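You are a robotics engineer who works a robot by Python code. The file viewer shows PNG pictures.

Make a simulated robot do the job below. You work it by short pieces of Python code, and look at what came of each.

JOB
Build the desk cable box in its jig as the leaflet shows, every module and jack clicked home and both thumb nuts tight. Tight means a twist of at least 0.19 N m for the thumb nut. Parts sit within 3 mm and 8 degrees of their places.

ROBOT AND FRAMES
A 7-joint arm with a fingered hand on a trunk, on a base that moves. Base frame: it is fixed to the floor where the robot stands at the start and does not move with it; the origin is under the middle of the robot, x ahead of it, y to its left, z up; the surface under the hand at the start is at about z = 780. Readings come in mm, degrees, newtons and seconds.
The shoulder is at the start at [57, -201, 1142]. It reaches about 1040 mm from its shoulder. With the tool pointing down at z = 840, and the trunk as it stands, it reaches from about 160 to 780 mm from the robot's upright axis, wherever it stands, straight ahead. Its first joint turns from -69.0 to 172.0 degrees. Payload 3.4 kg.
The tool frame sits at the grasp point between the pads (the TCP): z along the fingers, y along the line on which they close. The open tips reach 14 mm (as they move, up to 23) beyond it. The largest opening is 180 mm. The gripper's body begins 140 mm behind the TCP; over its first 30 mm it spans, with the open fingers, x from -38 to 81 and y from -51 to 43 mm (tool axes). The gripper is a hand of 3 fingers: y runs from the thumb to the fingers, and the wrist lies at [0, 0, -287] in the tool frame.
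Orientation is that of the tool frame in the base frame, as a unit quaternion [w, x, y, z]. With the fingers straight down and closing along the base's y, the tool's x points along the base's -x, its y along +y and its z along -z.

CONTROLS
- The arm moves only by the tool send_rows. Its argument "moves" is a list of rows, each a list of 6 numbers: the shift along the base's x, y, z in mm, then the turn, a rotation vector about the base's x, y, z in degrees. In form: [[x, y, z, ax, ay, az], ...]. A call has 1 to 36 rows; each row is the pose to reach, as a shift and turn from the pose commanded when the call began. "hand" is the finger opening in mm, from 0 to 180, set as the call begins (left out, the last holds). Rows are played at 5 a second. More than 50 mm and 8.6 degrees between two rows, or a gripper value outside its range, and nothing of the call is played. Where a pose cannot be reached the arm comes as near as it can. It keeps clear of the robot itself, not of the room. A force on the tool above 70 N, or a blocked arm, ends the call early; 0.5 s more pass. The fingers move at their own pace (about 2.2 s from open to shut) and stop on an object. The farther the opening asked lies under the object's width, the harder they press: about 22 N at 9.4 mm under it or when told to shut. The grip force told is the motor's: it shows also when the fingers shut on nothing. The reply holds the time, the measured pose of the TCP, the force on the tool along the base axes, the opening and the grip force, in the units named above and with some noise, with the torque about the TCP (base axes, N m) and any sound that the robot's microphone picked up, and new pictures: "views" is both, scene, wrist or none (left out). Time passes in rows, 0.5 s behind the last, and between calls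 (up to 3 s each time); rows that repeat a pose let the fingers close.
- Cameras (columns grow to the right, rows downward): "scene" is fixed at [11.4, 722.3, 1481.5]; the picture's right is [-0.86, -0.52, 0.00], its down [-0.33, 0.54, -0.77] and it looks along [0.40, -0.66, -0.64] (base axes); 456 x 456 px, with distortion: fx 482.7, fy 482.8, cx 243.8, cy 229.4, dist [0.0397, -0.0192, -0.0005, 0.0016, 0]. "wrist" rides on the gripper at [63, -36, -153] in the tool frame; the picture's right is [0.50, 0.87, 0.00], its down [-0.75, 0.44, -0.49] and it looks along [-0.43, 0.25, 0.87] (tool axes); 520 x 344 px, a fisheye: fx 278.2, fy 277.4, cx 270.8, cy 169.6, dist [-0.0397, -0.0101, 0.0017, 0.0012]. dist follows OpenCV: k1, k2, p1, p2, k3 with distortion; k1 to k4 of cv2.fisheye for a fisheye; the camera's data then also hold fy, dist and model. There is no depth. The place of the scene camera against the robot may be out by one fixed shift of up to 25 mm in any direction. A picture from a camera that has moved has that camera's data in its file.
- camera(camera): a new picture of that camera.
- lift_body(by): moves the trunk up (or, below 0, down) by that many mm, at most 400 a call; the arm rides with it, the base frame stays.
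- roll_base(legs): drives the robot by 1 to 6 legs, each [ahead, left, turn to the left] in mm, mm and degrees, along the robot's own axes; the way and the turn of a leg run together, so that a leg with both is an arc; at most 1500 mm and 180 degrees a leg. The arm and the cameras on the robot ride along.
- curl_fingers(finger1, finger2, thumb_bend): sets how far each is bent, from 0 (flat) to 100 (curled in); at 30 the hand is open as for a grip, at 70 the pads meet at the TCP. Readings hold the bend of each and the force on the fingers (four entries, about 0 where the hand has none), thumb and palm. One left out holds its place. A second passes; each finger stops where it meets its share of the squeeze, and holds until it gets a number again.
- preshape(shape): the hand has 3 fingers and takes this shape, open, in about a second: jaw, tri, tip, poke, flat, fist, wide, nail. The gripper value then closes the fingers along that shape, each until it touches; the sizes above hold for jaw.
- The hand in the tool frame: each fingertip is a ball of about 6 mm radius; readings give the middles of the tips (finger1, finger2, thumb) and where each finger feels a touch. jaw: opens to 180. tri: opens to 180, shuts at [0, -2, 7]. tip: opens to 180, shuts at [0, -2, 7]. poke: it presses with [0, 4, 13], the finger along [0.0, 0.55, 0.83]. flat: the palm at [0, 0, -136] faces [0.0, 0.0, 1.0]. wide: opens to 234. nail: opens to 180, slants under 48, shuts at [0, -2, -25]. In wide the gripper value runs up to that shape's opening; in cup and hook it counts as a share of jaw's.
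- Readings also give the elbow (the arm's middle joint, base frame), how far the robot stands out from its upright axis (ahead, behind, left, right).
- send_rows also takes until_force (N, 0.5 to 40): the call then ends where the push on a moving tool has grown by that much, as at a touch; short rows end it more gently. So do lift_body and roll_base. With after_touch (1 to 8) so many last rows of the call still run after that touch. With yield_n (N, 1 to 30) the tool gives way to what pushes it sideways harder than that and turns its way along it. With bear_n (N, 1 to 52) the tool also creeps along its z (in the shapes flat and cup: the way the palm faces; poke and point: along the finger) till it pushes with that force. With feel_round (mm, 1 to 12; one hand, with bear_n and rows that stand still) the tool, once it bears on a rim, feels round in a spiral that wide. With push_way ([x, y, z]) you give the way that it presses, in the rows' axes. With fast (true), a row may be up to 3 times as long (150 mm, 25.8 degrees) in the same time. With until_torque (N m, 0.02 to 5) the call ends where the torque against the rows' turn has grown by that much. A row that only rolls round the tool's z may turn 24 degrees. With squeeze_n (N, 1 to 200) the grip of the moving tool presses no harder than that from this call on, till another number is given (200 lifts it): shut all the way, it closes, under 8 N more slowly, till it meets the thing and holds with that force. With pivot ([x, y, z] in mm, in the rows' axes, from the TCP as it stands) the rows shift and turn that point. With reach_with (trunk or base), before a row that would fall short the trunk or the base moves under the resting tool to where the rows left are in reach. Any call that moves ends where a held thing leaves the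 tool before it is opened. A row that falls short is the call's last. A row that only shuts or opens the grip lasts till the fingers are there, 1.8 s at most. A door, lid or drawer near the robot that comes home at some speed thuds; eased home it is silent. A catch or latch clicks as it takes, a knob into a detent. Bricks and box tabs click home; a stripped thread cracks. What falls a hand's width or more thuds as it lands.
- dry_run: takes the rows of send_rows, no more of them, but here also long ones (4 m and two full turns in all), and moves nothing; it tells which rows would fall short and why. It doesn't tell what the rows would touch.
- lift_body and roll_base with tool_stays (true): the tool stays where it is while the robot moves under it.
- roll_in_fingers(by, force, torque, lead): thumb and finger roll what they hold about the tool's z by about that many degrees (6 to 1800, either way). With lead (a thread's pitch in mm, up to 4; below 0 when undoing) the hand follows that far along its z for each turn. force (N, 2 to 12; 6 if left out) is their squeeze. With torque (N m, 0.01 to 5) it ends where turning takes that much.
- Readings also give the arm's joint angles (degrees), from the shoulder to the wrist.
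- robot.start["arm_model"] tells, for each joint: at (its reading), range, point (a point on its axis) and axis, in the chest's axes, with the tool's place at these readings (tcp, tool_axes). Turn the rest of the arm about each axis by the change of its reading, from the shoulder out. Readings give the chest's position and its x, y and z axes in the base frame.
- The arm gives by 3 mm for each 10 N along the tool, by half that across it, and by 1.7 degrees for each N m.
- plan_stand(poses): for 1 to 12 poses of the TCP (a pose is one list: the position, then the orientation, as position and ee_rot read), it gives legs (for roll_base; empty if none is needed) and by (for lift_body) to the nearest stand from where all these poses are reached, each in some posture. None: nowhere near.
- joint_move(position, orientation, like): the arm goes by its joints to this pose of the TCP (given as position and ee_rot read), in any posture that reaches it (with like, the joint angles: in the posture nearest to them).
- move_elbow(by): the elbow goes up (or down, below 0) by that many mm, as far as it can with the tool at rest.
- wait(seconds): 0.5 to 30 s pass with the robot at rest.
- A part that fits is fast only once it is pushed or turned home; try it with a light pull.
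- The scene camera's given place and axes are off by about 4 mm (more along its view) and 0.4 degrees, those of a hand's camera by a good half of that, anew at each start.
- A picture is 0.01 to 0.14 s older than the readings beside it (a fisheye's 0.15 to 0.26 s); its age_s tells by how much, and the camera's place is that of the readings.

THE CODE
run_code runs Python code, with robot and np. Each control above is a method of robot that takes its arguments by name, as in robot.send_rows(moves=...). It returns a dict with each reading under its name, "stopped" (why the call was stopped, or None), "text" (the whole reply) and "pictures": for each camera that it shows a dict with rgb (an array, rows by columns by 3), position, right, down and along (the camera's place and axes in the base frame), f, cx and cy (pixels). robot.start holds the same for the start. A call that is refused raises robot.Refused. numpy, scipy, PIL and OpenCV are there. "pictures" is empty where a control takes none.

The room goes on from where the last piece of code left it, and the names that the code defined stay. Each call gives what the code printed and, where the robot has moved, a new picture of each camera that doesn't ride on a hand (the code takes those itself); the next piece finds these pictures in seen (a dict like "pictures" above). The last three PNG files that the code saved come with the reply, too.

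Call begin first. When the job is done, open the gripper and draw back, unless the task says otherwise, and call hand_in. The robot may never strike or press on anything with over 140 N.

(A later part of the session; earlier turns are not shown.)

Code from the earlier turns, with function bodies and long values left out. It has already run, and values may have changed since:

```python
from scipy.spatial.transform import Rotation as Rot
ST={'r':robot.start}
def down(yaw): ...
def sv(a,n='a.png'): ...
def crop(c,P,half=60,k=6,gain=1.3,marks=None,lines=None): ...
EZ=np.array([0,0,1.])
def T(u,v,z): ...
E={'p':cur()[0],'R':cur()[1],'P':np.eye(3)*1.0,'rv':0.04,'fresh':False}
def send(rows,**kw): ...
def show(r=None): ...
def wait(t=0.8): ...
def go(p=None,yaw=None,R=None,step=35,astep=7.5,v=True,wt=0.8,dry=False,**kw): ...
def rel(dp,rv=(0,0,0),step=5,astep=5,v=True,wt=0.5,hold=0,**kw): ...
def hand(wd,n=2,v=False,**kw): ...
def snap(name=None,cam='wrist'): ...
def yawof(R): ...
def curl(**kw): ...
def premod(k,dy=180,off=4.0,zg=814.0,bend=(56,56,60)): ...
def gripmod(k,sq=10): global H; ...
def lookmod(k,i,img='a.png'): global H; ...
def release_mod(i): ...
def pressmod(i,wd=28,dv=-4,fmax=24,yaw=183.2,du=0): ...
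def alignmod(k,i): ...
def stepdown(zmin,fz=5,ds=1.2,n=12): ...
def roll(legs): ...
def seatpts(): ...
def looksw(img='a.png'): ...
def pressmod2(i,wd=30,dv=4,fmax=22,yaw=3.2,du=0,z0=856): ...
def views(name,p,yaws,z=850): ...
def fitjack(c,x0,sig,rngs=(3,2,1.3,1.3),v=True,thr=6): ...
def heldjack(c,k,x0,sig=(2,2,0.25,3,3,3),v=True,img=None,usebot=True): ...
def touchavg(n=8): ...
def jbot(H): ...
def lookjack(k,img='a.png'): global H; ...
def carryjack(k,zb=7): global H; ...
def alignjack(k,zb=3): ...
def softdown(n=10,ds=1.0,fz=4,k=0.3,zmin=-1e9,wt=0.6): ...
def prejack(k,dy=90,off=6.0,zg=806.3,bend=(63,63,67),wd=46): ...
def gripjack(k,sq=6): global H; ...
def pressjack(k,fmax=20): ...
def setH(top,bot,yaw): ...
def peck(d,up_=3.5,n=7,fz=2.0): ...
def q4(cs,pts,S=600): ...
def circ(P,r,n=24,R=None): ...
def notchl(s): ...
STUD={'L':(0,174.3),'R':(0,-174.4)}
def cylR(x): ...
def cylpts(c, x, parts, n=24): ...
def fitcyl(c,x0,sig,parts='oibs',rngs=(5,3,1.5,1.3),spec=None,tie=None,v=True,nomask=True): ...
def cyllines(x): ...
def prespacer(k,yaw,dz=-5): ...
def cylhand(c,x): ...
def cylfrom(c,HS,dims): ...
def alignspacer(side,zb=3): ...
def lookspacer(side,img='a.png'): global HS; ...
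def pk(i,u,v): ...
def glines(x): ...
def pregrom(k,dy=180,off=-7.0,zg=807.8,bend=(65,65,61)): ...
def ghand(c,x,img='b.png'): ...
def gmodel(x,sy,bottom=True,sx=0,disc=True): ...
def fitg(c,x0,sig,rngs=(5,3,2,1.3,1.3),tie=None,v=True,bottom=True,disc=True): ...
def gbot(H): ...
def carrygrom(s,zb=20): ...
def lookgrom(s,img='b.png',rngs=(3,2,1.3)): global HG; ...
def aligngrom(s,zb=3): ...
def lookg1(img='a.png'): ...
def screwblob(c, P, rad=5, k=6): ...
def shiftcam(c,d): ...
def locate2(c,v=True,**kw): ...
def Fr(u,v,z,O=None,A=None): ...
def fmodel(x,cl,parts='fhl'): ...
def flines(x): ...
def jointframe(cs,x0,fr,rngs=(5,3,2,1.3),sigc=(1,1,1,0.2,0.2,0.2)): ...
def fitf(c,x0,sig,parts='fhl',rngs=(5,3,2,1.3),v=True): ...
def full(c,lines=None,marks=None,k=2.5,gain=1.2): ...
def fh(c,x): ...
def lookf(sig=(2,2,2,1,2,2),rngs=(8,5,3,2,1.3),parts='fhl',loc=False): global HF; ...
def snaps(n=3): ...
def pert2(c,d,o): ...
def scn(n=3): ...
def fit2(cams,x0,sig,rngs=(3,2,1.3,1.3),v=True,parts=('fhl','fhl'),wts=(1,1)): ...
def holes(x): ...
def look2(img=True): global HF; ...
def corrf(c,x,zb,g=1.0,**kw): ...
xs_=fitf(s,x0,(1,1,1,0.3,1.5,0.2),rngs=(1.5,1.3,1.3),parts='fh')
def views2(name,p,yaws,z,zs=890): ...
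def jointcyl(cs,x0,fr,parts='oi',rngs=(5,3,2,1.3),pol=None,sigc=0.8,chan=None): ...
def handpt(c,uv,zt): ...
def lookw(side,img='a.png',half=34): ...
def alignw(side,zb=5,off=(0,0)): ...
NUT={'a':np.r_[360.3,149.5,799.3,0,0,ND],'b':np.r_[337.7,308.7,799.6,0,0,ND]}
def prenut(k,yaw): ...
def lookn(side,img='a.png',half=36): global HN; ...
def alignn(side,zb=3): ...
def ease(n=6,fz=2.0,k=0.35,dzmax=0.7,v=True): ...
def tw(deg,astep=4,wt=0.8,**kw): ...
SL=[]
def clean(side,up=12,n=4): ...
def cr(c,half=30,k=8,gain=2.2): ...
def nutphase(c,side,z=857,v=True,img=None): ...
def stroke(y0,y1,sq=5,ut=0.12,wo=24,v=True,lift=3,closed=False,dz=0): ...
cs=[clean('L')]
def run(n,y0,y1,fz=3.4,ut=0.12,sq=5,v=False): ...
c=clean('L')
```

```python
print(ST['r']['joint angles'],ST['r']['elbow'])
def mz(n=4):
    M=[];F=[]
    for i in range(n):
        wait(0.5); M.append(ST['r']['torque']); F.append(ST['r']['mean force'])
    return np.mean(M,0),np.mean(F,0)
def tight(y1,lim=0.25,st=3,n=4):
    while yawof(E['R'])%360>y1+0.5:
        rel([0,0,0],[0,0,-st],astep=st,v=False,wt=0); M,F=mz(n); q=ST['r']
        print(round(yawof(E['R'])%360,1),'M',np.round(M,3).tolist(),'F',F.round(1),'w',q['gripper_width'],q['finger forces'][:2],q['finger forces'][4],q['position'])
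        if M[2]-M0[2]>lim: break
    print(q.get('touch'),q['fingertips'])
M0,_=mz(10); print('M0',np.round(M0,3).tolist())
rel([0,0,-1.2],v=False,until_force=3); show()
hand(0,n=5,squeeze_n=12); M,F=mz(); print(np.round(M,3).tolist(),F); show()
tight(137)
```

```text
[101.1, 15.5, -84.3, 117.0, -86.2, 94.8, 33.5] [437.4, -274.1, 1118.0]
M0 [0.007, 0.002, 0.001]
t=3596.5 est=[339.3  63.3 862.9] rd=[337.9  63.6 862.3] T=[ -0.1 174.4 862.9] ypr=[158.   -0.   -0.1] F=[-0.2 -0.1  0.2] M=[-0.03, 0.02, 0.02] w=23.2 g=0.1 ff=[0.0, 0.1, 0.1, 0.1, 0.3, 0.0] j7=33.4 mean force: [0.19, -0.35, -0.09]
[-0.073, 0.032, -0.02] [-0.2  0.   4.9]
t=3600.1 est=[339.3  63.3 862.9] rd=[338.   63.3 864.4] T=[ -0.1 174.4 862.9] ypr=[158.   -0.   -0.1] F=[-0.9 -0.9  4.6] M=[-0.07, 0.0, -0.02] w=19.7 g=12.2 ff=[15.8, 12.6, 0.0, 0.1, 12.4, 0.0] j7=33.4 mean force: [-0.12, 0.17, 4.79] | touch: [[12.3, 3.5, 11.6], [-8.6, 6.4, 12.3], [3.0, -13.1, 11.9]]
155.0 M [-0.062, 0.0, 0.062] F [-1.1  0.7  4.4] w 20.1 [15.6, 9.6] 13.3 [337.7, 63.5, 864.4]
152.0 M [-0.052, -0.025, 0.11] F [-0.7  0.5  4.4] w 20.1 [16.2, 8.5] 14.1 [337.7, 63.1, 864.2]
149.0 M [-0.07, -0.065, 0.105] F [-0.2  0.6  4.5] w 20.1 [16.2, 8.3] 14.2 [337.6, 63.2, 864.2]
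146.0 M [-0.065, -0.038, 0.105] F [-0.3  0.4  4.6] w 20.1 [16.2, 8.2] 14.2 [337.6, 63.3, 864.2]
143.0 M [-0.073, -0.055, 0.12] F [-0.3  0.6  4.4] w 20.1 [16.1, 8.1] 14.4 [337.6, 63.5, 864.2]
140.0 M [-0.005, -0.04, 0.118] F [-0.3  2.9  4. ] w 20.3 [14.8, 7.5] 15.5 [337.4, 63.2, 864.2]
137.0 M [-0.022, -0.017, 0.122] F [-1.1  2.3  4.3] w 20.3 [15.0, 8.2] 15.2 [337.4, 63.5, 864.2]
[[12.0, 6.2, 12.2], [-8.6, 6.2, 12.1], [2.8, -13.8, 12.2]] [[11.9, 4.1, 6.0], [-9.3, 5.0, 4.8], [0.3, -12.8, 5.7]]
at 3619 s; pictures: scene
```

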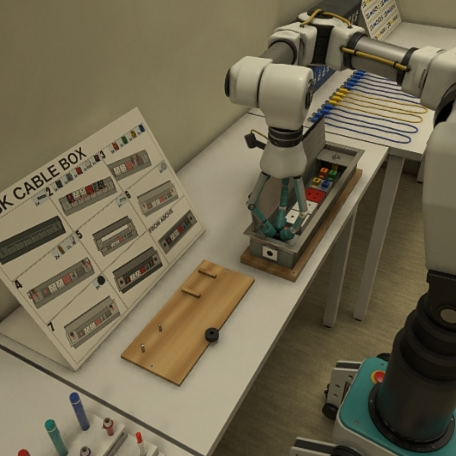

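```python
def back(y0,wo=24,lift=4,dz=0,unw=3):
    if unw: rel([0,0,0],[0,0,unw],v=False,wt=0)
    qo=hand(wo,n=3)
    d=y0-yawof(E['R']); d=(d+180)%360-180; n=max(2,int(np.ceil(abs(d)/7)))
    rows=[[0,0,lift,0,0,0]]+[[0,0,lift,0,0,d*(i+1)/n] for i in range(n)]+[[0,0,lift/2,0,0,d],[0,0,dz,0,0,d]]
    q2=send(rows); print('open',qo['finger forces'][:2],qo['finger forces'][4],'back',q2['finger forces'][:2],q2['finger forces'][4])
for j in range(2):
    back(158); hand(0,n=5,squeeze_n=12); tight(137,st=7,lim=0.24)
```

```text
open [0.1, 0.1] 0.1 back [0.1, 0.0] 0.3
151.0 M [0.005, -0.018, 0.098] F [-0.8  0.4  4.4] w 17.2 [14.2, 9.6] 13.3 [338.6, 63.4, 864.8]
144.0 M [0.005, -0.005, 0.14] F [-1.9  2.8  6.8] w 17.5 [15.4, 9.2] 15.5 [338.3, 63.7, 864.8]
137.0 M [-0.005, -0.022, 0.16] F [-2.1  3.1  6.6] w 17.3 [16.0, 8.7] 16.4 [338.1, 64.2, 865.2]
[[13.8, 4.0, 12.3], [-7.7, 4.5, 12.8], [2.5, -13.4, 12.8]] [[14.1, 5.1, 5.9], [-6.4, 7.2, 6.5], [0.1, -10.8, 6.4]]
open [0.0, 0.0] 0.1 back [0.3, 0.0] 0.9
151.0 M [-0.035, -0.008, 0.095] F [-1.9  0.2  7.3] w 18.3 [15.9, 13.0] 10.8 [338.7, 64.7, 864.1]
144.0 M [-0.035, 0.025, 0.128] F [-3.   0.7  7.3] w 18.4 [14.4, 14.1] 11.9 [338.9, 64.9, 864.3]
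137.0 M [0.01, 0.008, 0.175] F [-2.2  2.5  6.9] w 17.9 [14.7, 12.3] 13.5 [338.2, 62.5, 863.6]
[[13.9, 4.0, 12.6], [-8.7, 4.6, 13.4], [2.1, -11.9, 11.5]] [[13.9, 3.4, 6.3], [-8.5, 8.6, 5.9], [-0.3, -11.2, 4.9]]
at 3646 s; pictures: scene
```

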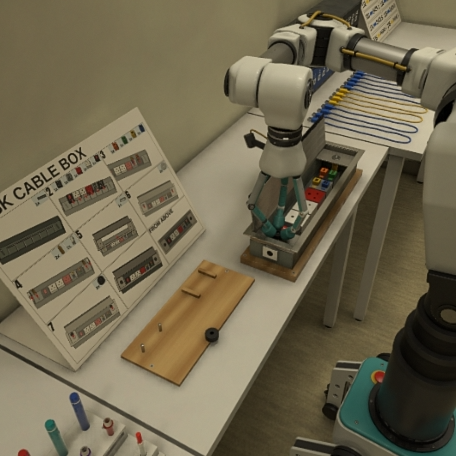

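```python
for j in range(2):
    back(158,wo=23); hand(0,n=5,squeeze_n=16); tight(137,st=3.5,lim=0.235,n=4)
    M,F=mz(8); print('hold',np.round(M,3).tolist())
    if M[2]>0.225: break
```

```text
open [0.0, 0.0] 0.1 back [0.2, 0.1] 0.3
154.5 M [-0.028, -0.038, 0.055] F [0.  1.  4.6] w 17.4 [19.2, 13.7] 16.2 [339.3, 63.4, 864.9]
151.0 M [-0.045, -0.032, 0.13] F [-0.1  1.5  4.7] w 17.4 [19.8, 13.2] 16.4 [340.0, 64.8, 865.0]
147.5 M [-0.07, -0.018, 0.132] F [-1.5  0.8  4.5] w 17.4 [19.8, 13.5] 15.2 [339.9, 65.1, 865.1]
144.0 M [-0.05, -0.022, 0.132] F [-2.1  1.5  7. ] w 17.4 [19.0, 14.2] 16.6 [339.9, 65.0, 865.1]
140.5 M [-0.048, -0.028, 0.107] F [-2.2  1.3  9.1] w 17.3 [18.3, 14.9] 16.0 [340.0, 65.0, 865.1]
137.0 M [0.018, 0.008, 0.165] F [-2.1  1.9  6.5] w 17.3 [16.7, 14.7] 16.2 [340.0, 65.2, 865.1]
[[12.9, 3.8, 12.9], [-8.5, 5.8, 12.6], [2.4, -11.4, 11.5]] [[15.4, 2.6, 6.7], [-8.2, 8.8, 6.0], [0.4, -11.7, 6.7]]
hold [0.011, 0.025, 0.155]
open [0.1, 0.0] 0.1 back [0.0, 0.0] 0.1
154.5 M [-0.055, -0.05, 0.04] F [-1.4 -0.3  5. ] w 18.6 [25.0, 15.9] 16.6 [339.9, 62.3, 863.6]
151.0 M [-0.073, -0.04, 0.138] F [-1.9  0.8  2.4] w 18.6 [23.4, 13.3] 15.0 [339.6, 62.5, 863.7]
147.5 M [-0.08, -0.042, 0.135] F [-1.5  0.6  5. ] w 18.6 [23.0, 14.0] 15.1 [339.4, 62.7, 863.7]
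144.0 M [-0.057, -0.032, 0.115] F [-1.4  0.5  4.8] w 18.7 [21.8, 14.3] 15.5 [338.2, 64.0, 864.6]
140.5 M [-0.042, -0.03, 0.092] F [-1.1  0.6  4.9] w 19.1 [20.6, 14.6] 15.8 [338.3, 64.1, 864.6]
137.0 M [-0.01, 0.015, 0.162] F [-2.5  2.2  4.7] w 19.1 [18.8, 15.0] 17.2 [338.4, 64.1, 864.6]
[[11.8, 4.4, 13.0], [-8.7, 5.6, 13.2], [0.8, -11.3, 11.0]] [[14.5, 2.0, 6.2], [-8.2, 8.4, 6.4], [0.0, -11.5, 4.9]]
hold [-0.005, -0.01, 0.169]
at 3698 s; pictures: scene
```

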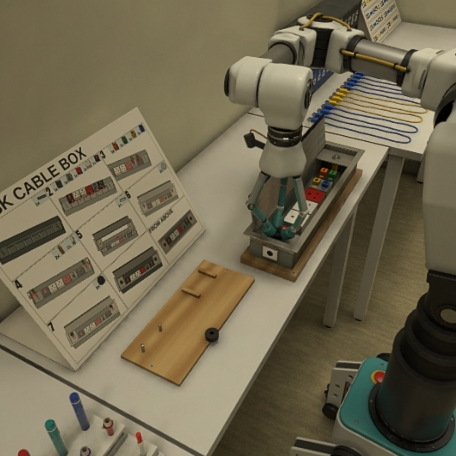

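```python
back(158,wo=23); cP=c
for j in range(2):
    c=clean('L',up=12+6*j); nutphase(c,'L',z=854.5)
sv(np.hstack([cr(cP,25,8),cr(c,25,8)]),'a.png')
sv(crop(c,T(*STUD['L'],850),70,5,gain=1.6,lines=[[T(-45,174.3+28.5,857.7),T(45,174.3+28.5,857.7)],circ(T(*STUD['L'],854.5),12.25)]),'b.png')
```

```text
open [0.0, 0.0] 0.0 back [0.0, 0.1] 0.3
centre [339.6  64.3] rel hand [ -0.4  -0.2 -19.6] phase 11.6 amp 0.074 n 121
centre [338.6  63.2] rel hand [ -0.6  -0.7 -27.5] phase 11.0 amp 0.121 n 117
at 3709 s; pictures: scene, a.png, b.png
```

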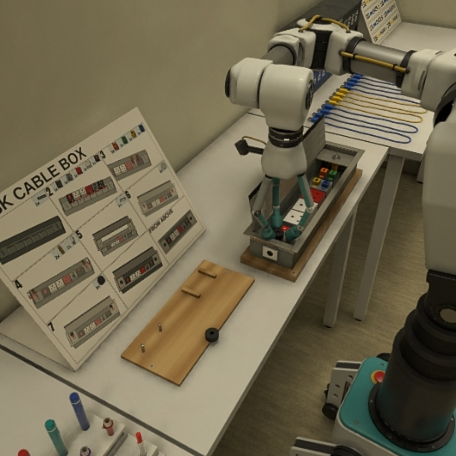

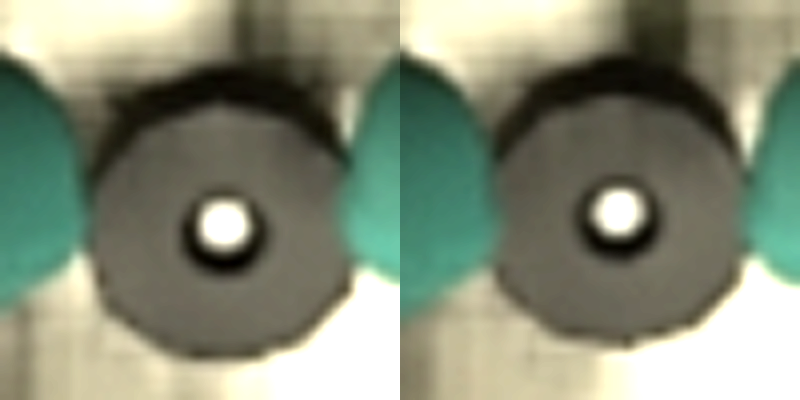

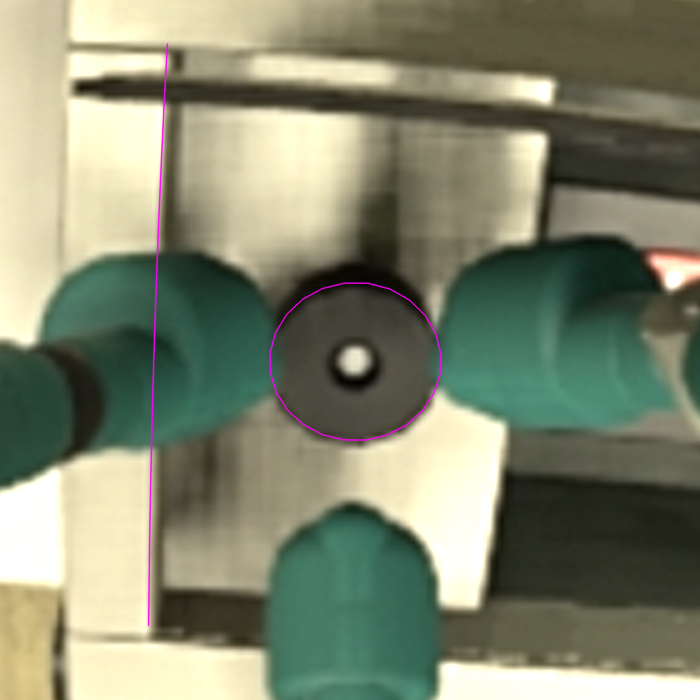

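```python
def tiltpose(side,y,al,dirang,zc,cen):
    d=np.array([np.cos(np.radians(dirang)),np.sin(np.radians(dirang)),0]); Rt=Rot.from_rotvec(np.cross(EZ,d)*al,degrees=True)
    R=Rt*down(y); p=np.array([*cen,zc])+Rt.apply([0,0,6.5]); return p,R
cenL=np.array([339.2,63.2])
p,R=tiltpose('L',142,6,142+90,851.5,cenL); print(p)
rel([0,0,10],v=False); go(p+[0,0,15],R=R,step=3,astep=4,until_force=2); hand(29,n=3)
c=snap(); nutphase(c,'L',z=854.5)
softdown(15,ds=1.0,fz=2.0,k=0.2)
show(); print(ST['r'].get('touch'))
c=snap(); sv(crop(c,T(*STUD['L'],850),70,5,gain=1.6,lines=[[T(-45,174.3+28.5,857.7),T(45,174.3+28.5,857.7)],circ(T(*STUD['L'],854.5),12.25)]),'b.png')
```

```text
[338.8  62.7 858. ]
t=3713.0 est=[338.8  62.7 873. ] rd=[339.1  62.9 872.8] T=[ -0.7 173.8 873. ] ypr=[142.  -0.  -6.] F=[ 0.4 -0.7 -0.1] M=[0.0, -0.01, 0.0] w=22.6 g=0.0 ff=[0.0, 0.0, 0.0, 0.1, 0.0, 0.0] j7=51.5 mean force: [-0.35, -0.27, -0.34]
centre [340.2  62.2] rel hand [  0.9   0.3 -18.6] phase 10.9 amp 0.042 n 147
871.9 [339.2, 63.0, 871.7] [-0.   0.2  0. ] [0.0, 0.1] 0.0
870.9 [338.4, 62.8, 869.6] [ 0.2 -0.2 -0.4] [0.1, 0.1] 0.0
869.9 [339.4, 62.2, 868.9] [ 0.2 -0.1  0. ] [0.0, 0.0] 0.1
868.8 [339.0, 63.3, 868.1] [ 0.1 -0.1 -0.2] [0.1, 0.0] 0.1
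867.8 [338.9, 63.0, 867.8] [-0.2 -0.1  0.1] [0.0, 0.0] 0.1
866.9 [338.9, 63.0, 867.8] [ 0.4 -0.2 -0.1] [0.0, 0.0] 0.0
865.9 [337.8, 61.7, 866.8] [-0.   0.5  0.2] [0.0, 0.1] 0.0
864.9 [340.2, 63.1, 865.7] [-0.1  0.3 -0.3] [0.0, 0.0] 0.0
864.0 [338.4, 62.3, 865.8] [ 0.3 -0.1 -0.3] [0.0, 0.0] 0.1
863.0 [338.1, 62.2, 862.8] [-0.1  0.1 -0.1] [0.1, 0.0] 0.0
862.0 [338.1, 62.2, 862.8] [ 0.2 -0.1  0.1] [0.0, 0.1] 0.1
861.0 [338.2, 62.7, 860.5] [-0.1 -0.1 -0.2] [0.0, 0.0] 0.0
860.0 [338.0, 62.3, 859.4] [ 0.1 -0.3 -0.2] [0.0, 0.0] 0.0
858.9 [339.1, 61.7, 858.3] [ 0.1 -0.2 -0.1] [0.1, 0.0] 0.1
857.9 [337.8, 61.5, 858.0] [-0.   0.1  0.2] [0.1, 0.1] 0.0
t=3730.2 est=[338.7  62.6 857.9] rd=[337.8  61.5 858. ] T=[ -0.7 173.7 857.9] ypr=[142.   -0.1  -6. ] F=[-0.4  0.  -0.3] M=[-0.06, 0.01, -0.03] w=28.2 g=0.0 ff=[0.1, 0.1, 0.0, 0.0, 0.0, 0.0] j7=51.6 mean force: [-0.04, 0.15, 0.17]
None
at 3730 s; pictures: scene, b.png
```

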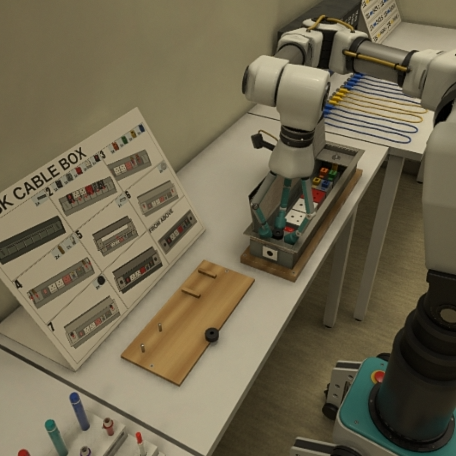

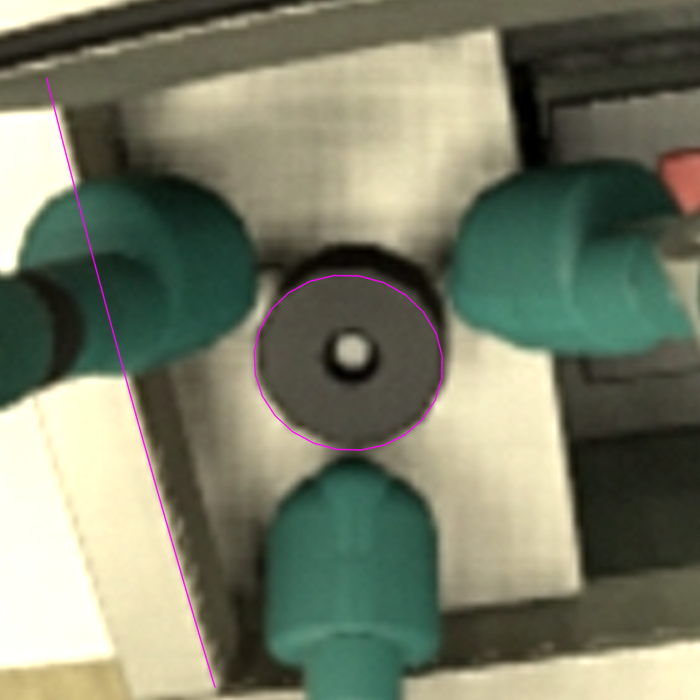

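```python
M0,_=mz(8); print(np.round(M0,3).tolist())
hand(0,n=5,squeeze_n=15); M,F=mz(4); print(np.round(M,3).tolist(),F); show(); print(ST['r']['fingertips'])
def tight(nst,lim=0.24,st=2,n=5,Fmax=12):
    for j in range(nst):
        rel([0,0,0],[0,0,-st],astep=st,v=False,wt=0); M,F=mz(n); q=ST['r']
        print(round(yawof(E['R'])%360,1),'M',np.round(M,3).tolist(),'F',F.round(1),'w',q['gripper_width'],q['finger forces'][:2],q['finger forces'][4],q['fingertips'])
        if M[2]-M0[2]>lim or np.linalg.norm(F)>Fmax: break
    print(q.get('touch'))
tight(7)
```

```text
[-0.005, 0.006, 0.004]
[-0.032, -0.022, -0.038] [ 0.5 -0.1  0.1]
t=3737.7 est=[338.7  62.6 857.9] rd=[338.   61.4 857.8] T=[ -0.7 173.7 857.9] ypr=[142.   -0.1  -6. ] F=[ 0.5 -0.7 -0.5] M=[-0.02, -0.01, -0.02] w=20.1 g=10.5 ff=[10.3, 8.4, 0.0, 0.1, 11.7, 0.0] j7=51.7 mean force: [0.74, 0.0, 0.34] | touch: [[11.3, 5.3, 7.4], [-9.0, 5.0, 7.0], [0.2, -12.9, 6.7]]
[[12.7, 8.3, 7.2], [-12.2, 7.2, 6.8], [-0.3, -17.5, 7.5]]
140.0 M [-0.048, 0.01, -0.004] F [-1.  -1.6  0. ] w 20.5 [14.5, 13.3] 16.0 [[12.7, 7.9, 7.1], [-12.1, 6.9, 5.5], [0.4, -15.2, 7.0]]
138.0 M [-0.056, 0.028, 0.04] F [-2.4 -1.1  1.3] w 20.6 [14.5, 13.7] 16.2 [[13.4, 7.2, 7.0], [-12.0, 6.4, 6.6], [-0.3, -16.4, 6.7]]
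136.0 M [-0.05, 0.004, 0.112] F [-2.6 -0.2  0.1] w 20.7 [13.7, 14.2] 17.1 [[12.4, 7.2, 6.9], [-12.0, 6.4, 6.6], [-0.3, -16.4, 6.7]]
134.0 M [-0.062, 0.028, 0.154] F [-3.9 -1.1 -0. ] w 20.5 [13.5, 15.1] 16.1 [[13.1, 7.2, 6.8], [-11.9, 6.3, 6.5], [-0.3, -16.4, 6.7]]
132.0 M [-0.06, 0.05, 0.166] F [-3.3 -2.3 -0.1] w 20.9 [14.1, 14.8] 16.4 [[13.1, 7.2, 6.8], [-11.9, 6.2, 6.0], [-0.3, -16.4, 6.7]]
130.0 M [-0.07, 0.014, 0.176] F [-3.1 -3.2 -0. ] w 20.9 [14.1, 14.9] 16.1 [[13.1, 7.2, 6.8], [-11.9, 6.2, 6.0], [-0.3, -16.4, 6.7]]
128.0 M [-0.064, 0.032, 0.17] F [-3.7 -1.6  0.1] w 20.8 [13.3, 15.2] 16.2 [[13.1, 7.2, 6.8], [-11.9, 6.2, 6.0], [-0.3, -16.4, 6.7]]
[[9.6, 3.9, 7.1], [-9.7, 4.8, 6.6], [-0.1, -14.5, 6.5]]
at 3760 s; pictures: scene
```

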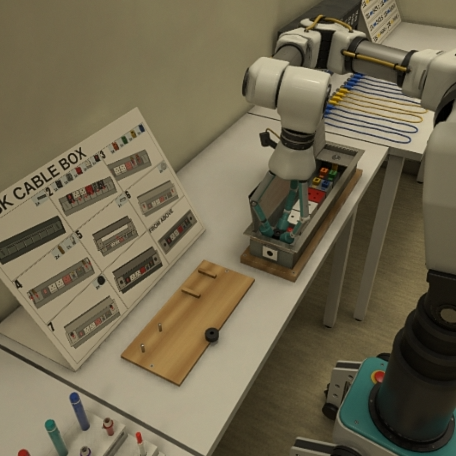

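```python
def back2(deg,wo=28,unw=5):
    if unw: rel([0,0,0],[0,0,unw],v=False,wt=0)
    qo=hand(wo,n=3); r=rel([0,0,0],[0,0,deg-unw],astep=3,v=False,wt=0.5,until_force=2); q2=ST['r']
    print('open',qo['finger forces'][:2],qo['finger forces'][4],'back',q2['finger forces'][:2],q2['finger forces'][4],round(yawof(E['R']),1),r['stopped'] or '')
def phase(side,z=854.5,n=4):
    cs=[snap() for i in range(n)]; c=dict(cs[-1]); c['rgb']=np.mean([k['rgb'].astype(float) for k in cs],0).round().astype(np.uint8)
    nutphase(c,side,z=z); return c
cQ=c; nutphase(cQ,'L',z=854.5)
back2(14); c1=phase('L')
rel([-0.3,-0.1,0],v=False)
hand(0,n=6,squeeze_n=22); M,F=mz(4); print(np.round(M,3).tolist(),F); show()
tight(7)
back2(142-yawof(E['R'])); c2=phase('L')
sv(np.hstack([crop(k,T(*STUD['L'],854),28,8,gain=2) for k in (cQ,c1,c2)]),'a.png')
```

```text
centre [340.1  62.8] rel hand [ 0.5  0.6 -6.3] phase 11.2 amp 0.144 n 162
open [0.1, 0.1] 0.2 back [0.9, 0.0] 0.0 142.0 
centre [339.2  64.3] rel hand [ 0.5 -0.1 -4.3] phase 4.8 amp 0.094 n 125
[-0.042, 0.025, -0.092] [0.7 0.9 0.1]
t=3770.7 est=[338.4  62.5 857.9] rd=[337.9  62.8 857.5] T=[ -1.1 173.6 857.9] ypr=[142.  -0.  -6.] F=[-0.3  0.6  0.3] M=[-0.03, 0.01, -0.1] w=22.1 g=21.8 ff=[19.4, 18.6, 0.0, 0.0, 24.0, 0.1] j7=51.8 mean force: [0.53, 0.7, 0.16] | touch: [[10.9, 6.0, 7.1], [-9.0, 4.7, 6.1], [-0.5, -13.6, 5.5]]
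140.0 M [-0.034, 0.02, -0.054] F [ 0.7 -0.9  0. ] w 22.5 [20.0, 18.3] 24.3 [[12.8, 7.2, 6.2], [-10.4, 5.8, 5.8], [-0.1, -17.1, 6.1]]
138.0 M [-0.052, 0.028, -0.008] F [ 1.3 -1.5  0. ] w 22.6 [19.3, 17.7] 24.9 [[13.6, 6.2, 5.5], [-10.4, 5.8, 5.8], [-0.1, -17.1, 6.1]]
136.0 M [-0.046, 0.038, 0.06] F [-2.3 -0.2  0. ] w 22.6 [17.8, 19.1] 24.1 [[13.4, 7.1, 5.8], [-11.7, 4.8, 6.0], [-0.1, -17.1, 6.1]]
134.0 M [-0.04, 0.042, 0.14] F [-2.5  0.1 -0.2] w 22.6 [17.2, 19.8] 24.0 [[13.1, 5.8, 6.0], [-11.9, 5.9, 6.1], [-0.1, -17.1, 6.1]]
132.0 M [-0.006, 0.046, 0.176] F [-2.4  0.3  0. ] w 22.6 [16.7, 20.0] 23.9 [[12.9, 6.9, 5.6], [-12.2, 5.3, 6.2], [-0.1, -17.1, 6.1]]
130.0 M [-0.044, 0.03, 0.198] F [-2.9  0.4 -0.1] w 22.6 [16.5, 20.4] 24.0 [[12.9, 6.9, 5.6], [-12.2, 5.3, 6.2], [-0.1, -17.1, 6.1]]
128.0 M [-0.038, 0.04, 0.188] F [-2.6  0.5 -0.2] w 22.2 [16.5, 20.1] 24.2 [[12.9, 6.9, 5.6], [-12.2, 5.3, 6.2], [-0.1, -17.1, 6.1]]
[[11.1, 4.2, 7.0], [-9.8, 2.3, 5.2], [0.0, -13.7, 5.4]]
open [0.2, 0.2] 0.6 back [0.1, 0.0] 2.1 142.0 
centre [341.1  62.3] rel hand [ 1.2  1.8 -3.3] phase 0.2 amp 0.145 n 118
at 3797 s; pictures: scene, a.png
```

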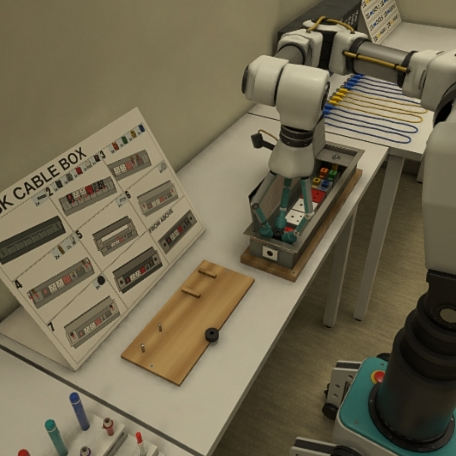

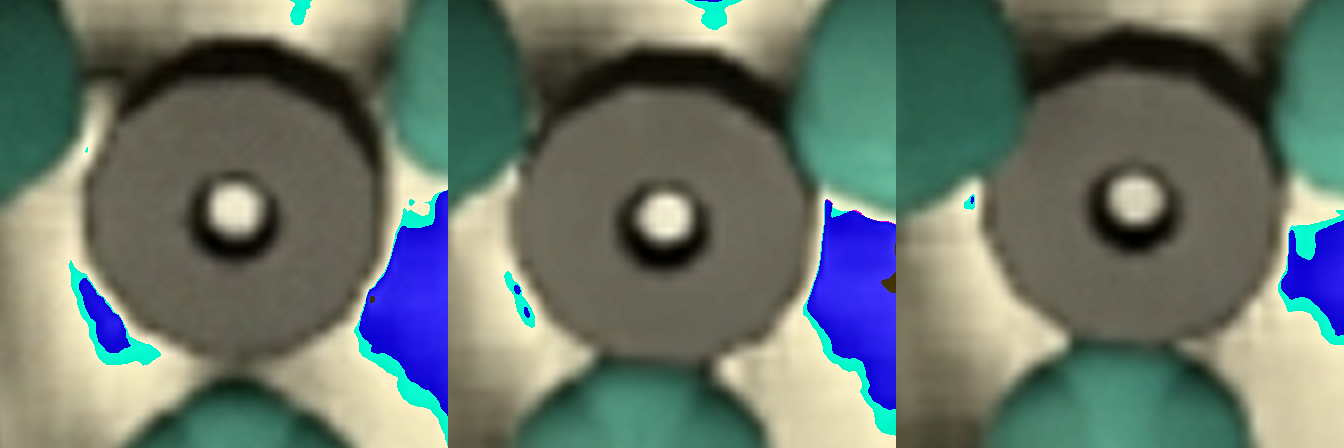

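```python
def tstroke(side,y0,nst=4,lim=0.245,sq=22,first=8):
    hand(0,n=6,squeeze_n=sq); M,F=mz(2); print('closed',np.round(M,3).tolist(),F)
    rel([0,0,0],[0,0,-first],astep=2,v=False,wt=0,until_torque=0.3)
    for j in range(nst):
        rel([0,0,0],[0,0,-2],astep=2,v=False,wt=0); M,F=mz(6); q=ST['r']
        print(round(yawof(E['R'])%360,1),'M',np.round(M,3).tolist(),'F',F.round(1),'w',q['gripper_width'],q['finger forces'][:2],q['finger forces'][4])
        if M[2]-M0[2]>lim or np.linalg.norm(F)>10: break
    d=(y0-yawof(E['R']))%360
    rel([0,0,0],[0,0,6],v=False,wt=0); hand(29.5,n=5); back2(d-6,wo=29.5,unw=0); return M[2],phase(side)
hand(29.5,n=4); rel([0.1,0.2,0],v=False); show()
for j in range(3):
    m,c=tstroke('L',142)
    if m>0.24: break
sv(crop(c,T(*STUD['L'],850),70,5,gain=1.6),'a.png')
```

```text
t=3798.7 est=[338.4  62.6 857.7] rd=[338.6  62.7 857.8] T=[ -1.  173.8 857.7] ypr=[142.   -0.1  -6. ] F=[ 1.  -0.9  0.1] M=[-0.02, -0.02, -0.03] w=27.2 g=0.1 ff=[0.3, 0.2, 0.1, 0.0, 1.7, 0.1] j7=51.5 mean force: [1.52, -0.17, -0.32] | touch: [-, -, [-1.4, -14.0, 5.3]]
closed [0.015, -0.005, -0.035] [ 1.2 -0.2  0.2]
132.0 M [0.085, -0.107, 0.133] F [-3.9 -1.2  2.2] w 23.8 [18.0, 17.5] 33.3
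130.0 M [0.072, -0.107, 0.183] F [-4.2 -1.4  1.8] w 23.4 [17.5, 17.2] 31.7
128.0 M [0.065, -0.123, 0.182] F [-3.3 -2.   1.6] w 23.8 [17.8, 15.8] 29.9
126.0 M [0.073, -0.105, 0.207] F [-4.5 -0.2  1.5] w 23.7 [17.9, 15.0] 30.7
!! t=3823.5 est=[338.9  61.2 859.9] rd=[338.9  61.2 859.9] T=[ -0.6 172.3 859.9] ypr=[133.4  -0.3  -6.1] F=[-2.3 -1.2  1.4] M=[0.0, -0.03, -0.04] w=28.8 g=0.1 ff=[1.0, 1.0, 0.0, 0.0, 1.7, 0.1] j7=60.7 touch: [[9.0, 5.8, 7.0], [-9.5, 3.7, 8.5], [-0.1, -14.1, 7.8]] | stopped in row 3: FORCE
open [0.3, 0.8] 4.2 back [1.5, 1.1] 2.3 133.4 stopped in row 3: the force on the tool changed by as much as was asked; the commanded pose now lies on the row's line, as far along as the tool got
centre [340.4  63.3] rel hand [ 1.9  1.3 -5.2] phase -4.1 amp 0.151 n 79
closed [0.085, -0.075, -0.025] [-3.  -1.1  1.5]
123.4 M [0.07, -0.083, 0.173] F [-5.1 -0.2  1.4] w 24.1 [17.5, 19.3] 26.1
121.4 M [0.06, -0.062, 0.218] F [-7.7  0.2  1.5] w 24.2 [17.2, 18.9] 25.5
119.4 M [0.063, -0.063, 0.235] F [-6.7 -0.4  1.4] w 25.1 [17.9, 17.5] 25.4
117.4 M [0.073, -0.097, 0.232] F [-6.   0.7  1.6] w 24.6 [16.9, 16.3] 25.9
!! t=3849.7 est=[337.9  60.3 860.1] rd=[337.9  60.3 860.1] T=[ -1.7 171.5 860.1] ypr=[126.2  -0.6  -6.4] F=[-1.2 -1.3  0.6] M=[0.03, 0.02, 0.02] w=27.4 g=0.2 ff=[1.3, 1.1, 0.0, 0.1, 1.5, 0.1] j7=68.6 touch: [[10.1, 5.3, 6.3], [-10.5, 0.5, 7.9], [0.0, -13.4, 8.8]] | stopped in row 3: FORCE
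open [0.3, 0.4] 0.8 back [1.8, 1.4] 1.0 126.2 stopped in row 3: the force on the tool changed by as much as was asked; the commanded pose now lies on the row's line, as far along as the tool got
centre [340.8  63.1] rel hand [ 2.5  1.8 -6.4] phase -9.6 amp 0.04 n 86
closed [0.035, -0.055, -0.03] [-3.8 -0.8  0.4]
116.2 M [-0.038, 0.2, 0.04] F [-8.4  1.3  4.5] w 24.7 [19.2, 23.2] 13.4
114.2 M [-0.033, 0.193, 0.048] F [-8.1  1.3  4.2] w 24.8 [20.4, 22.3] 13.0
112.2 M [-0.023, 0.017, 0.16] F [-8.6  2.2  4.4] w 24.7 [20.6, 20.8] 15.1
110.2 M [-0.038, -0.012, 0.25] F [-7.6  4.8  3.5] w 24.7 [21.0, 20.1] 16.7
!! t=3870.1 est=[331.1  60.6 861.2] rd=[331.1  60.6 861.2] T=[ -8.5 172.1 861.2] ypr=[116.6  -0.6  -5.4] F=[-8.8 -3.   0.6] M=[-0.07, 0.08, 0.02] w=17.3 g=21.4 ff=[17.0, 16.8, 0.1, 0.0, 0.1, 0.1] j7=79.1 touch: [[8.7, -0.8, 9.8], [-8.6, -2.5, 9.7], -] | stopped in row 2: the held thing left the tool; the commanded pose is now the measured one
!! t=3874.7 est=[331.2  59.8 864. ] rd=[331.2  59.8 864. ] T=[ -8.4 171.3 864. ] ypr=[117.   -0.8  -5.7] F=[-0.4 -0.8  2. ] M=[0.03, -0.05, 0.0] w=27.2 g=0.1 ff=[0.0, 0.0, 0.1, 0.0, 2.4, 0.0] j7=79.0 touch: [-, -, [0.4, -18.6, 12.8]] | stopped in row 2: FORCE
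open [0.0, 0.0] 3.7 back [0.0, 0.0] 1.9 116.9 stopped in row 2: the force on the tool changed by as much as was asked; the commanded pose now lies on the row's line, as far along as the tool got
centre [340.4  63.7] rel hand [ 8.   3.7 -9.4] phase -12.8 amp 0.105 n 116
at 3875 s; pictures: scene, a.png
```

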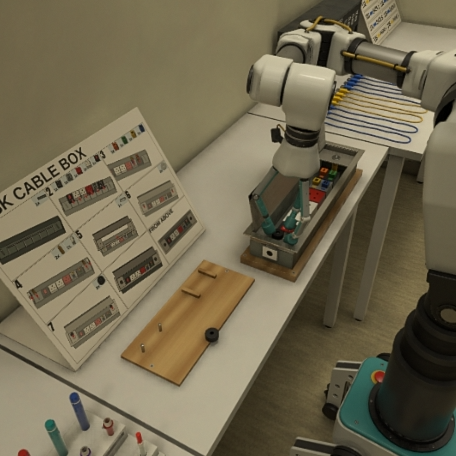

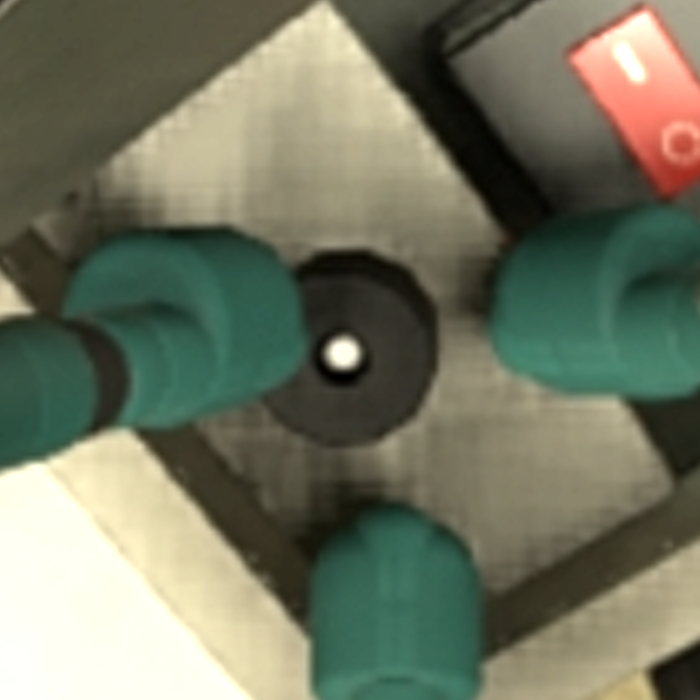

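```python
rel([0,0,20],step=3,until_force=4); 
go([*E['p'][:2],E['p'][2]+15],153,step=3,astep=4,until_force=2)
rel([0,0,100],step=10,until_force=3)
print(ST['r']['fingertips'],ST['r']['joint angles'],ST['r']['elbow'])
c=snap(); sv(full(c,k=2.2,gain=1.3),'a.png')
print(xs_)
```

```text
t=3877.6 est=[331.2  60.1 883.9] rd=[331.2  60.7 883.8] T=[ -8.4 171.7 883.9] ypr=[116.9  -0.8  -5.7] F=[-0.9  0.   0.3] M=[-0.04, 0.0, 0.02] w=29.4 g=0.0 ff=[0.1, 0.1, 0.0, 0.1, 0.0, 0.0] j7=79.1 mean force: [0.05, 0.22, -0.25]
t=3880.9 est=[331.5  60.4 898.6] rd=[332.2  60.8 897.9] T=[ -8.1 171.9 898.6] ypr=[153.   0.   0.] F=[-0.3  0.5 -0.4] M=[0.01, 0.03, -0.01] w=29.4 g=0.1 ff=[0.0, 0.0, 0.0, 0.0, 0.0, 0.1] j7=39.4 mean force: [-0.11, 0.12, -0.19]
t=3886.1 est=[331.8  60.2 998.5] rd=[332.8  59.7 998.3] T=[ -7.8 171.7 998.5] ypr=[153.   0.   0.] F=[-0.8 -0.4  0.4] M=[0.03, -0.02, 0.0] w=29.4 g=0.1 ff=[0.0, 0.1, 0.1, 0.0, 0.0, 0.0] j7=36.6 mean force: [-0.07, -0.24, -0.25]
[[18.2, 10.7, 8.1], [-18.8, 11.2, 7.9], [-0.3, -21.2, 6.9]] [116.5, 15.6, -77.5, 111.9, -68.7, 99.3, 36.6] [421.1, -274.3, 1217.0]
[ 348.3 -111.5  839.1    3.2   -1.1    0.1   58.6   45.8  216.1  202.8   18.7    2.5    4.1  150.5   39.7   18.    53.1   91.1   55.7  101.   200.4]
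at 3886 s; pictures: scene, a.png
```

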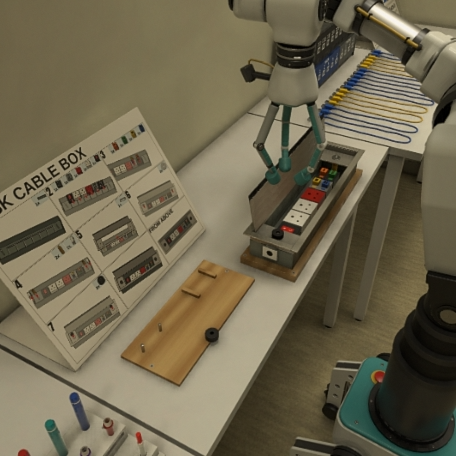

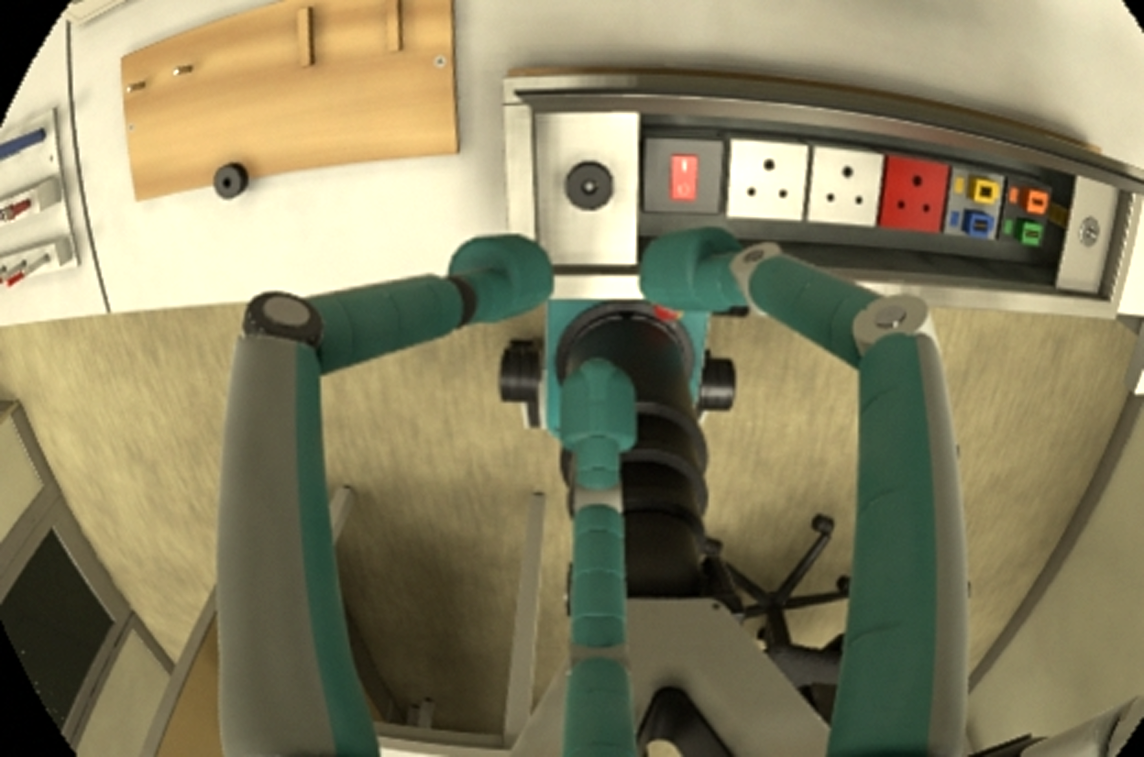

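```python
go([*NUT['b'][:2],998],153,step=25,until_force=4)
s=scn(4); xf=fitf(s,xs_,(3,3,3,1,2,1)); print(np.round(xs_[:6],2).tolist()); print(holes(xf),holes(xs_))
sv(crop(s,T(0,0,850),75,7,gain=1.5),'a.png')
sv(crop(s,[560,270,900],120,4,gain=1.3),'b.png')
```

```text
t=3897.8 est=[337.8 308.7 998. ] rd=[338.2 308.8 998.1] T=[ 11.9 419.5 998. ] ypr=[153.   0.   0.] F=[0.  0.8 0.1] M=[0.0, -0.02, 0.02] w=29.4 g=0.0 ff=[0.1, 0.0, 0.1, 0.1, 0.0, 0.0] j7=29.8 mean force: [-0.01, -0.22, -0.3]
f [348.2, -111.7, 838.99, 3.31, 0.2, 0.17] n 157 res 0.28
[348.3, -111.52, 839.11, 3.21, -1.07, 0.11]
[array([ -1.3,  -0.9, -13. ]), array([ -0.4,  -0.6, -14. ])] [array([ -0.9,  -0.8, -13.1]), array([ -0.6,  -0.5, -13.7])]
at 3898 s; pictures: scene, a.png, b.png
```

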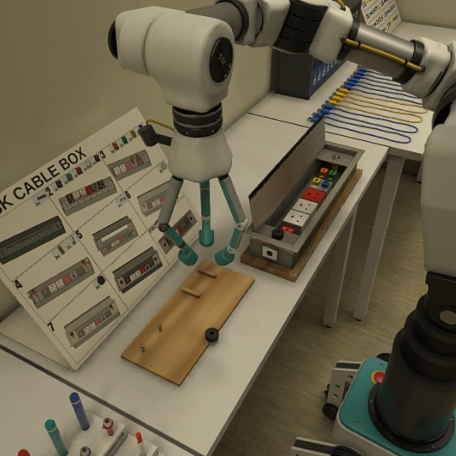

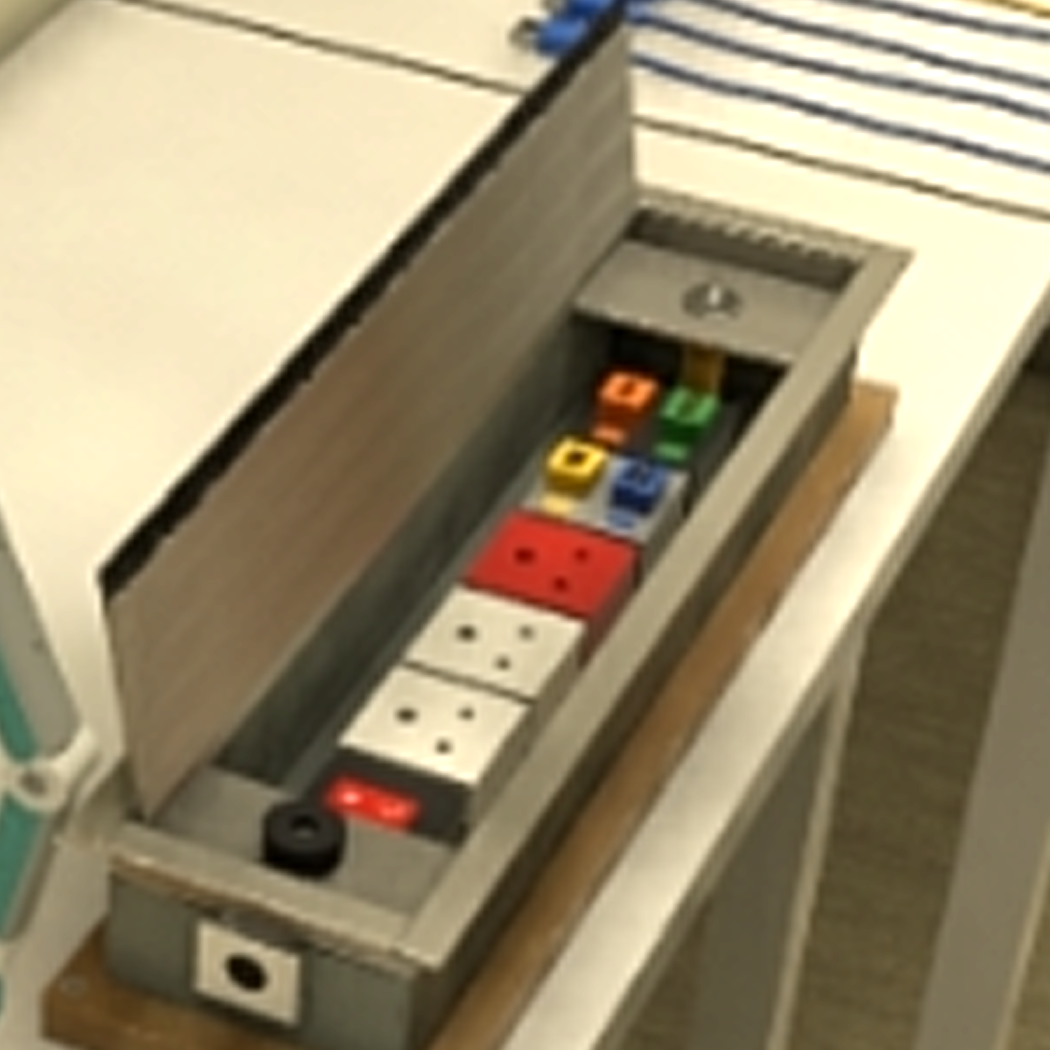

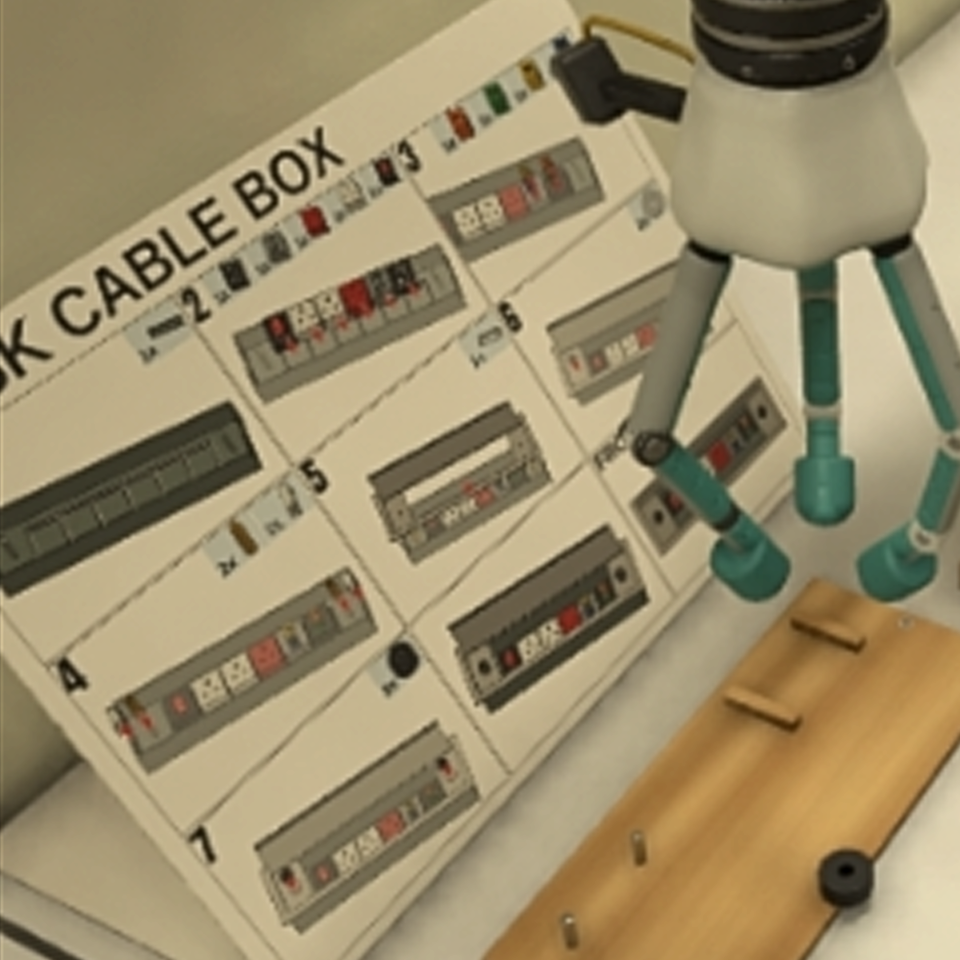

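```python
hand(26,n=3,squeeze_n=5); go([*NUT['b'][:2],850],153,step=20,until_force=3)
c=prenut('b',153); show()
```

```text
t=3906.1 est=[337.4 308.6 850.4] rd=[336.2 308.1 852.2] T=[ 11.5 419.4 850.4] ypr=[153.   0.   0.] F=[-0.2 -0.6 -0.6] M=[-0.02, 0.02, 0.0] w=26.9 g=0.0 ff=[0.0, 0.0, 0.1, 0.0, 0.0, 0.1] j7=33.5 mean force: [0.01, -0.06, -0.09]
cyl [336.66, 307.92, 799.6, 0.0, -0.0, 12.25, 3.45, 10.5] {'o': 20, 'i': 24, 'b': 11} res 0.19
[ -1.1  -1.2 -29.5]
cyl [337.9, 307.56, 799.6, 0.0, -0.0, 12.25, 3.45, 10.5] {'o': 18, 'i': 24, 'b': 6} res 0.25
[  0.8  -0.  -16.8]
cyl [338.49, 307.85, 799.6, 0.0, -0.0, 12.25, 3.45, 10.5] {'o': 18, 'i': 23, 'b': 9} res 0.26
[  0.3  -0.  -16.7]
t=3914.2 est=[337.2 307.4 816.9] rd=[336.6 307.4 816.8] T=[ 11.3 418.2 816.9] ypr=[152.8   0.    0. ] F=[ 0.5 -0.3  0. ] M=[-0.01, 0.01, 0.03] w=26.9 g=0.0 ff=[0.0, 0.1, 0.0, 0.0, 0.0, 0.0] j7=34.2 mean force: [-0.08, -0.16, -0.01]
at 3914 s; pictures: scene, a.png
```

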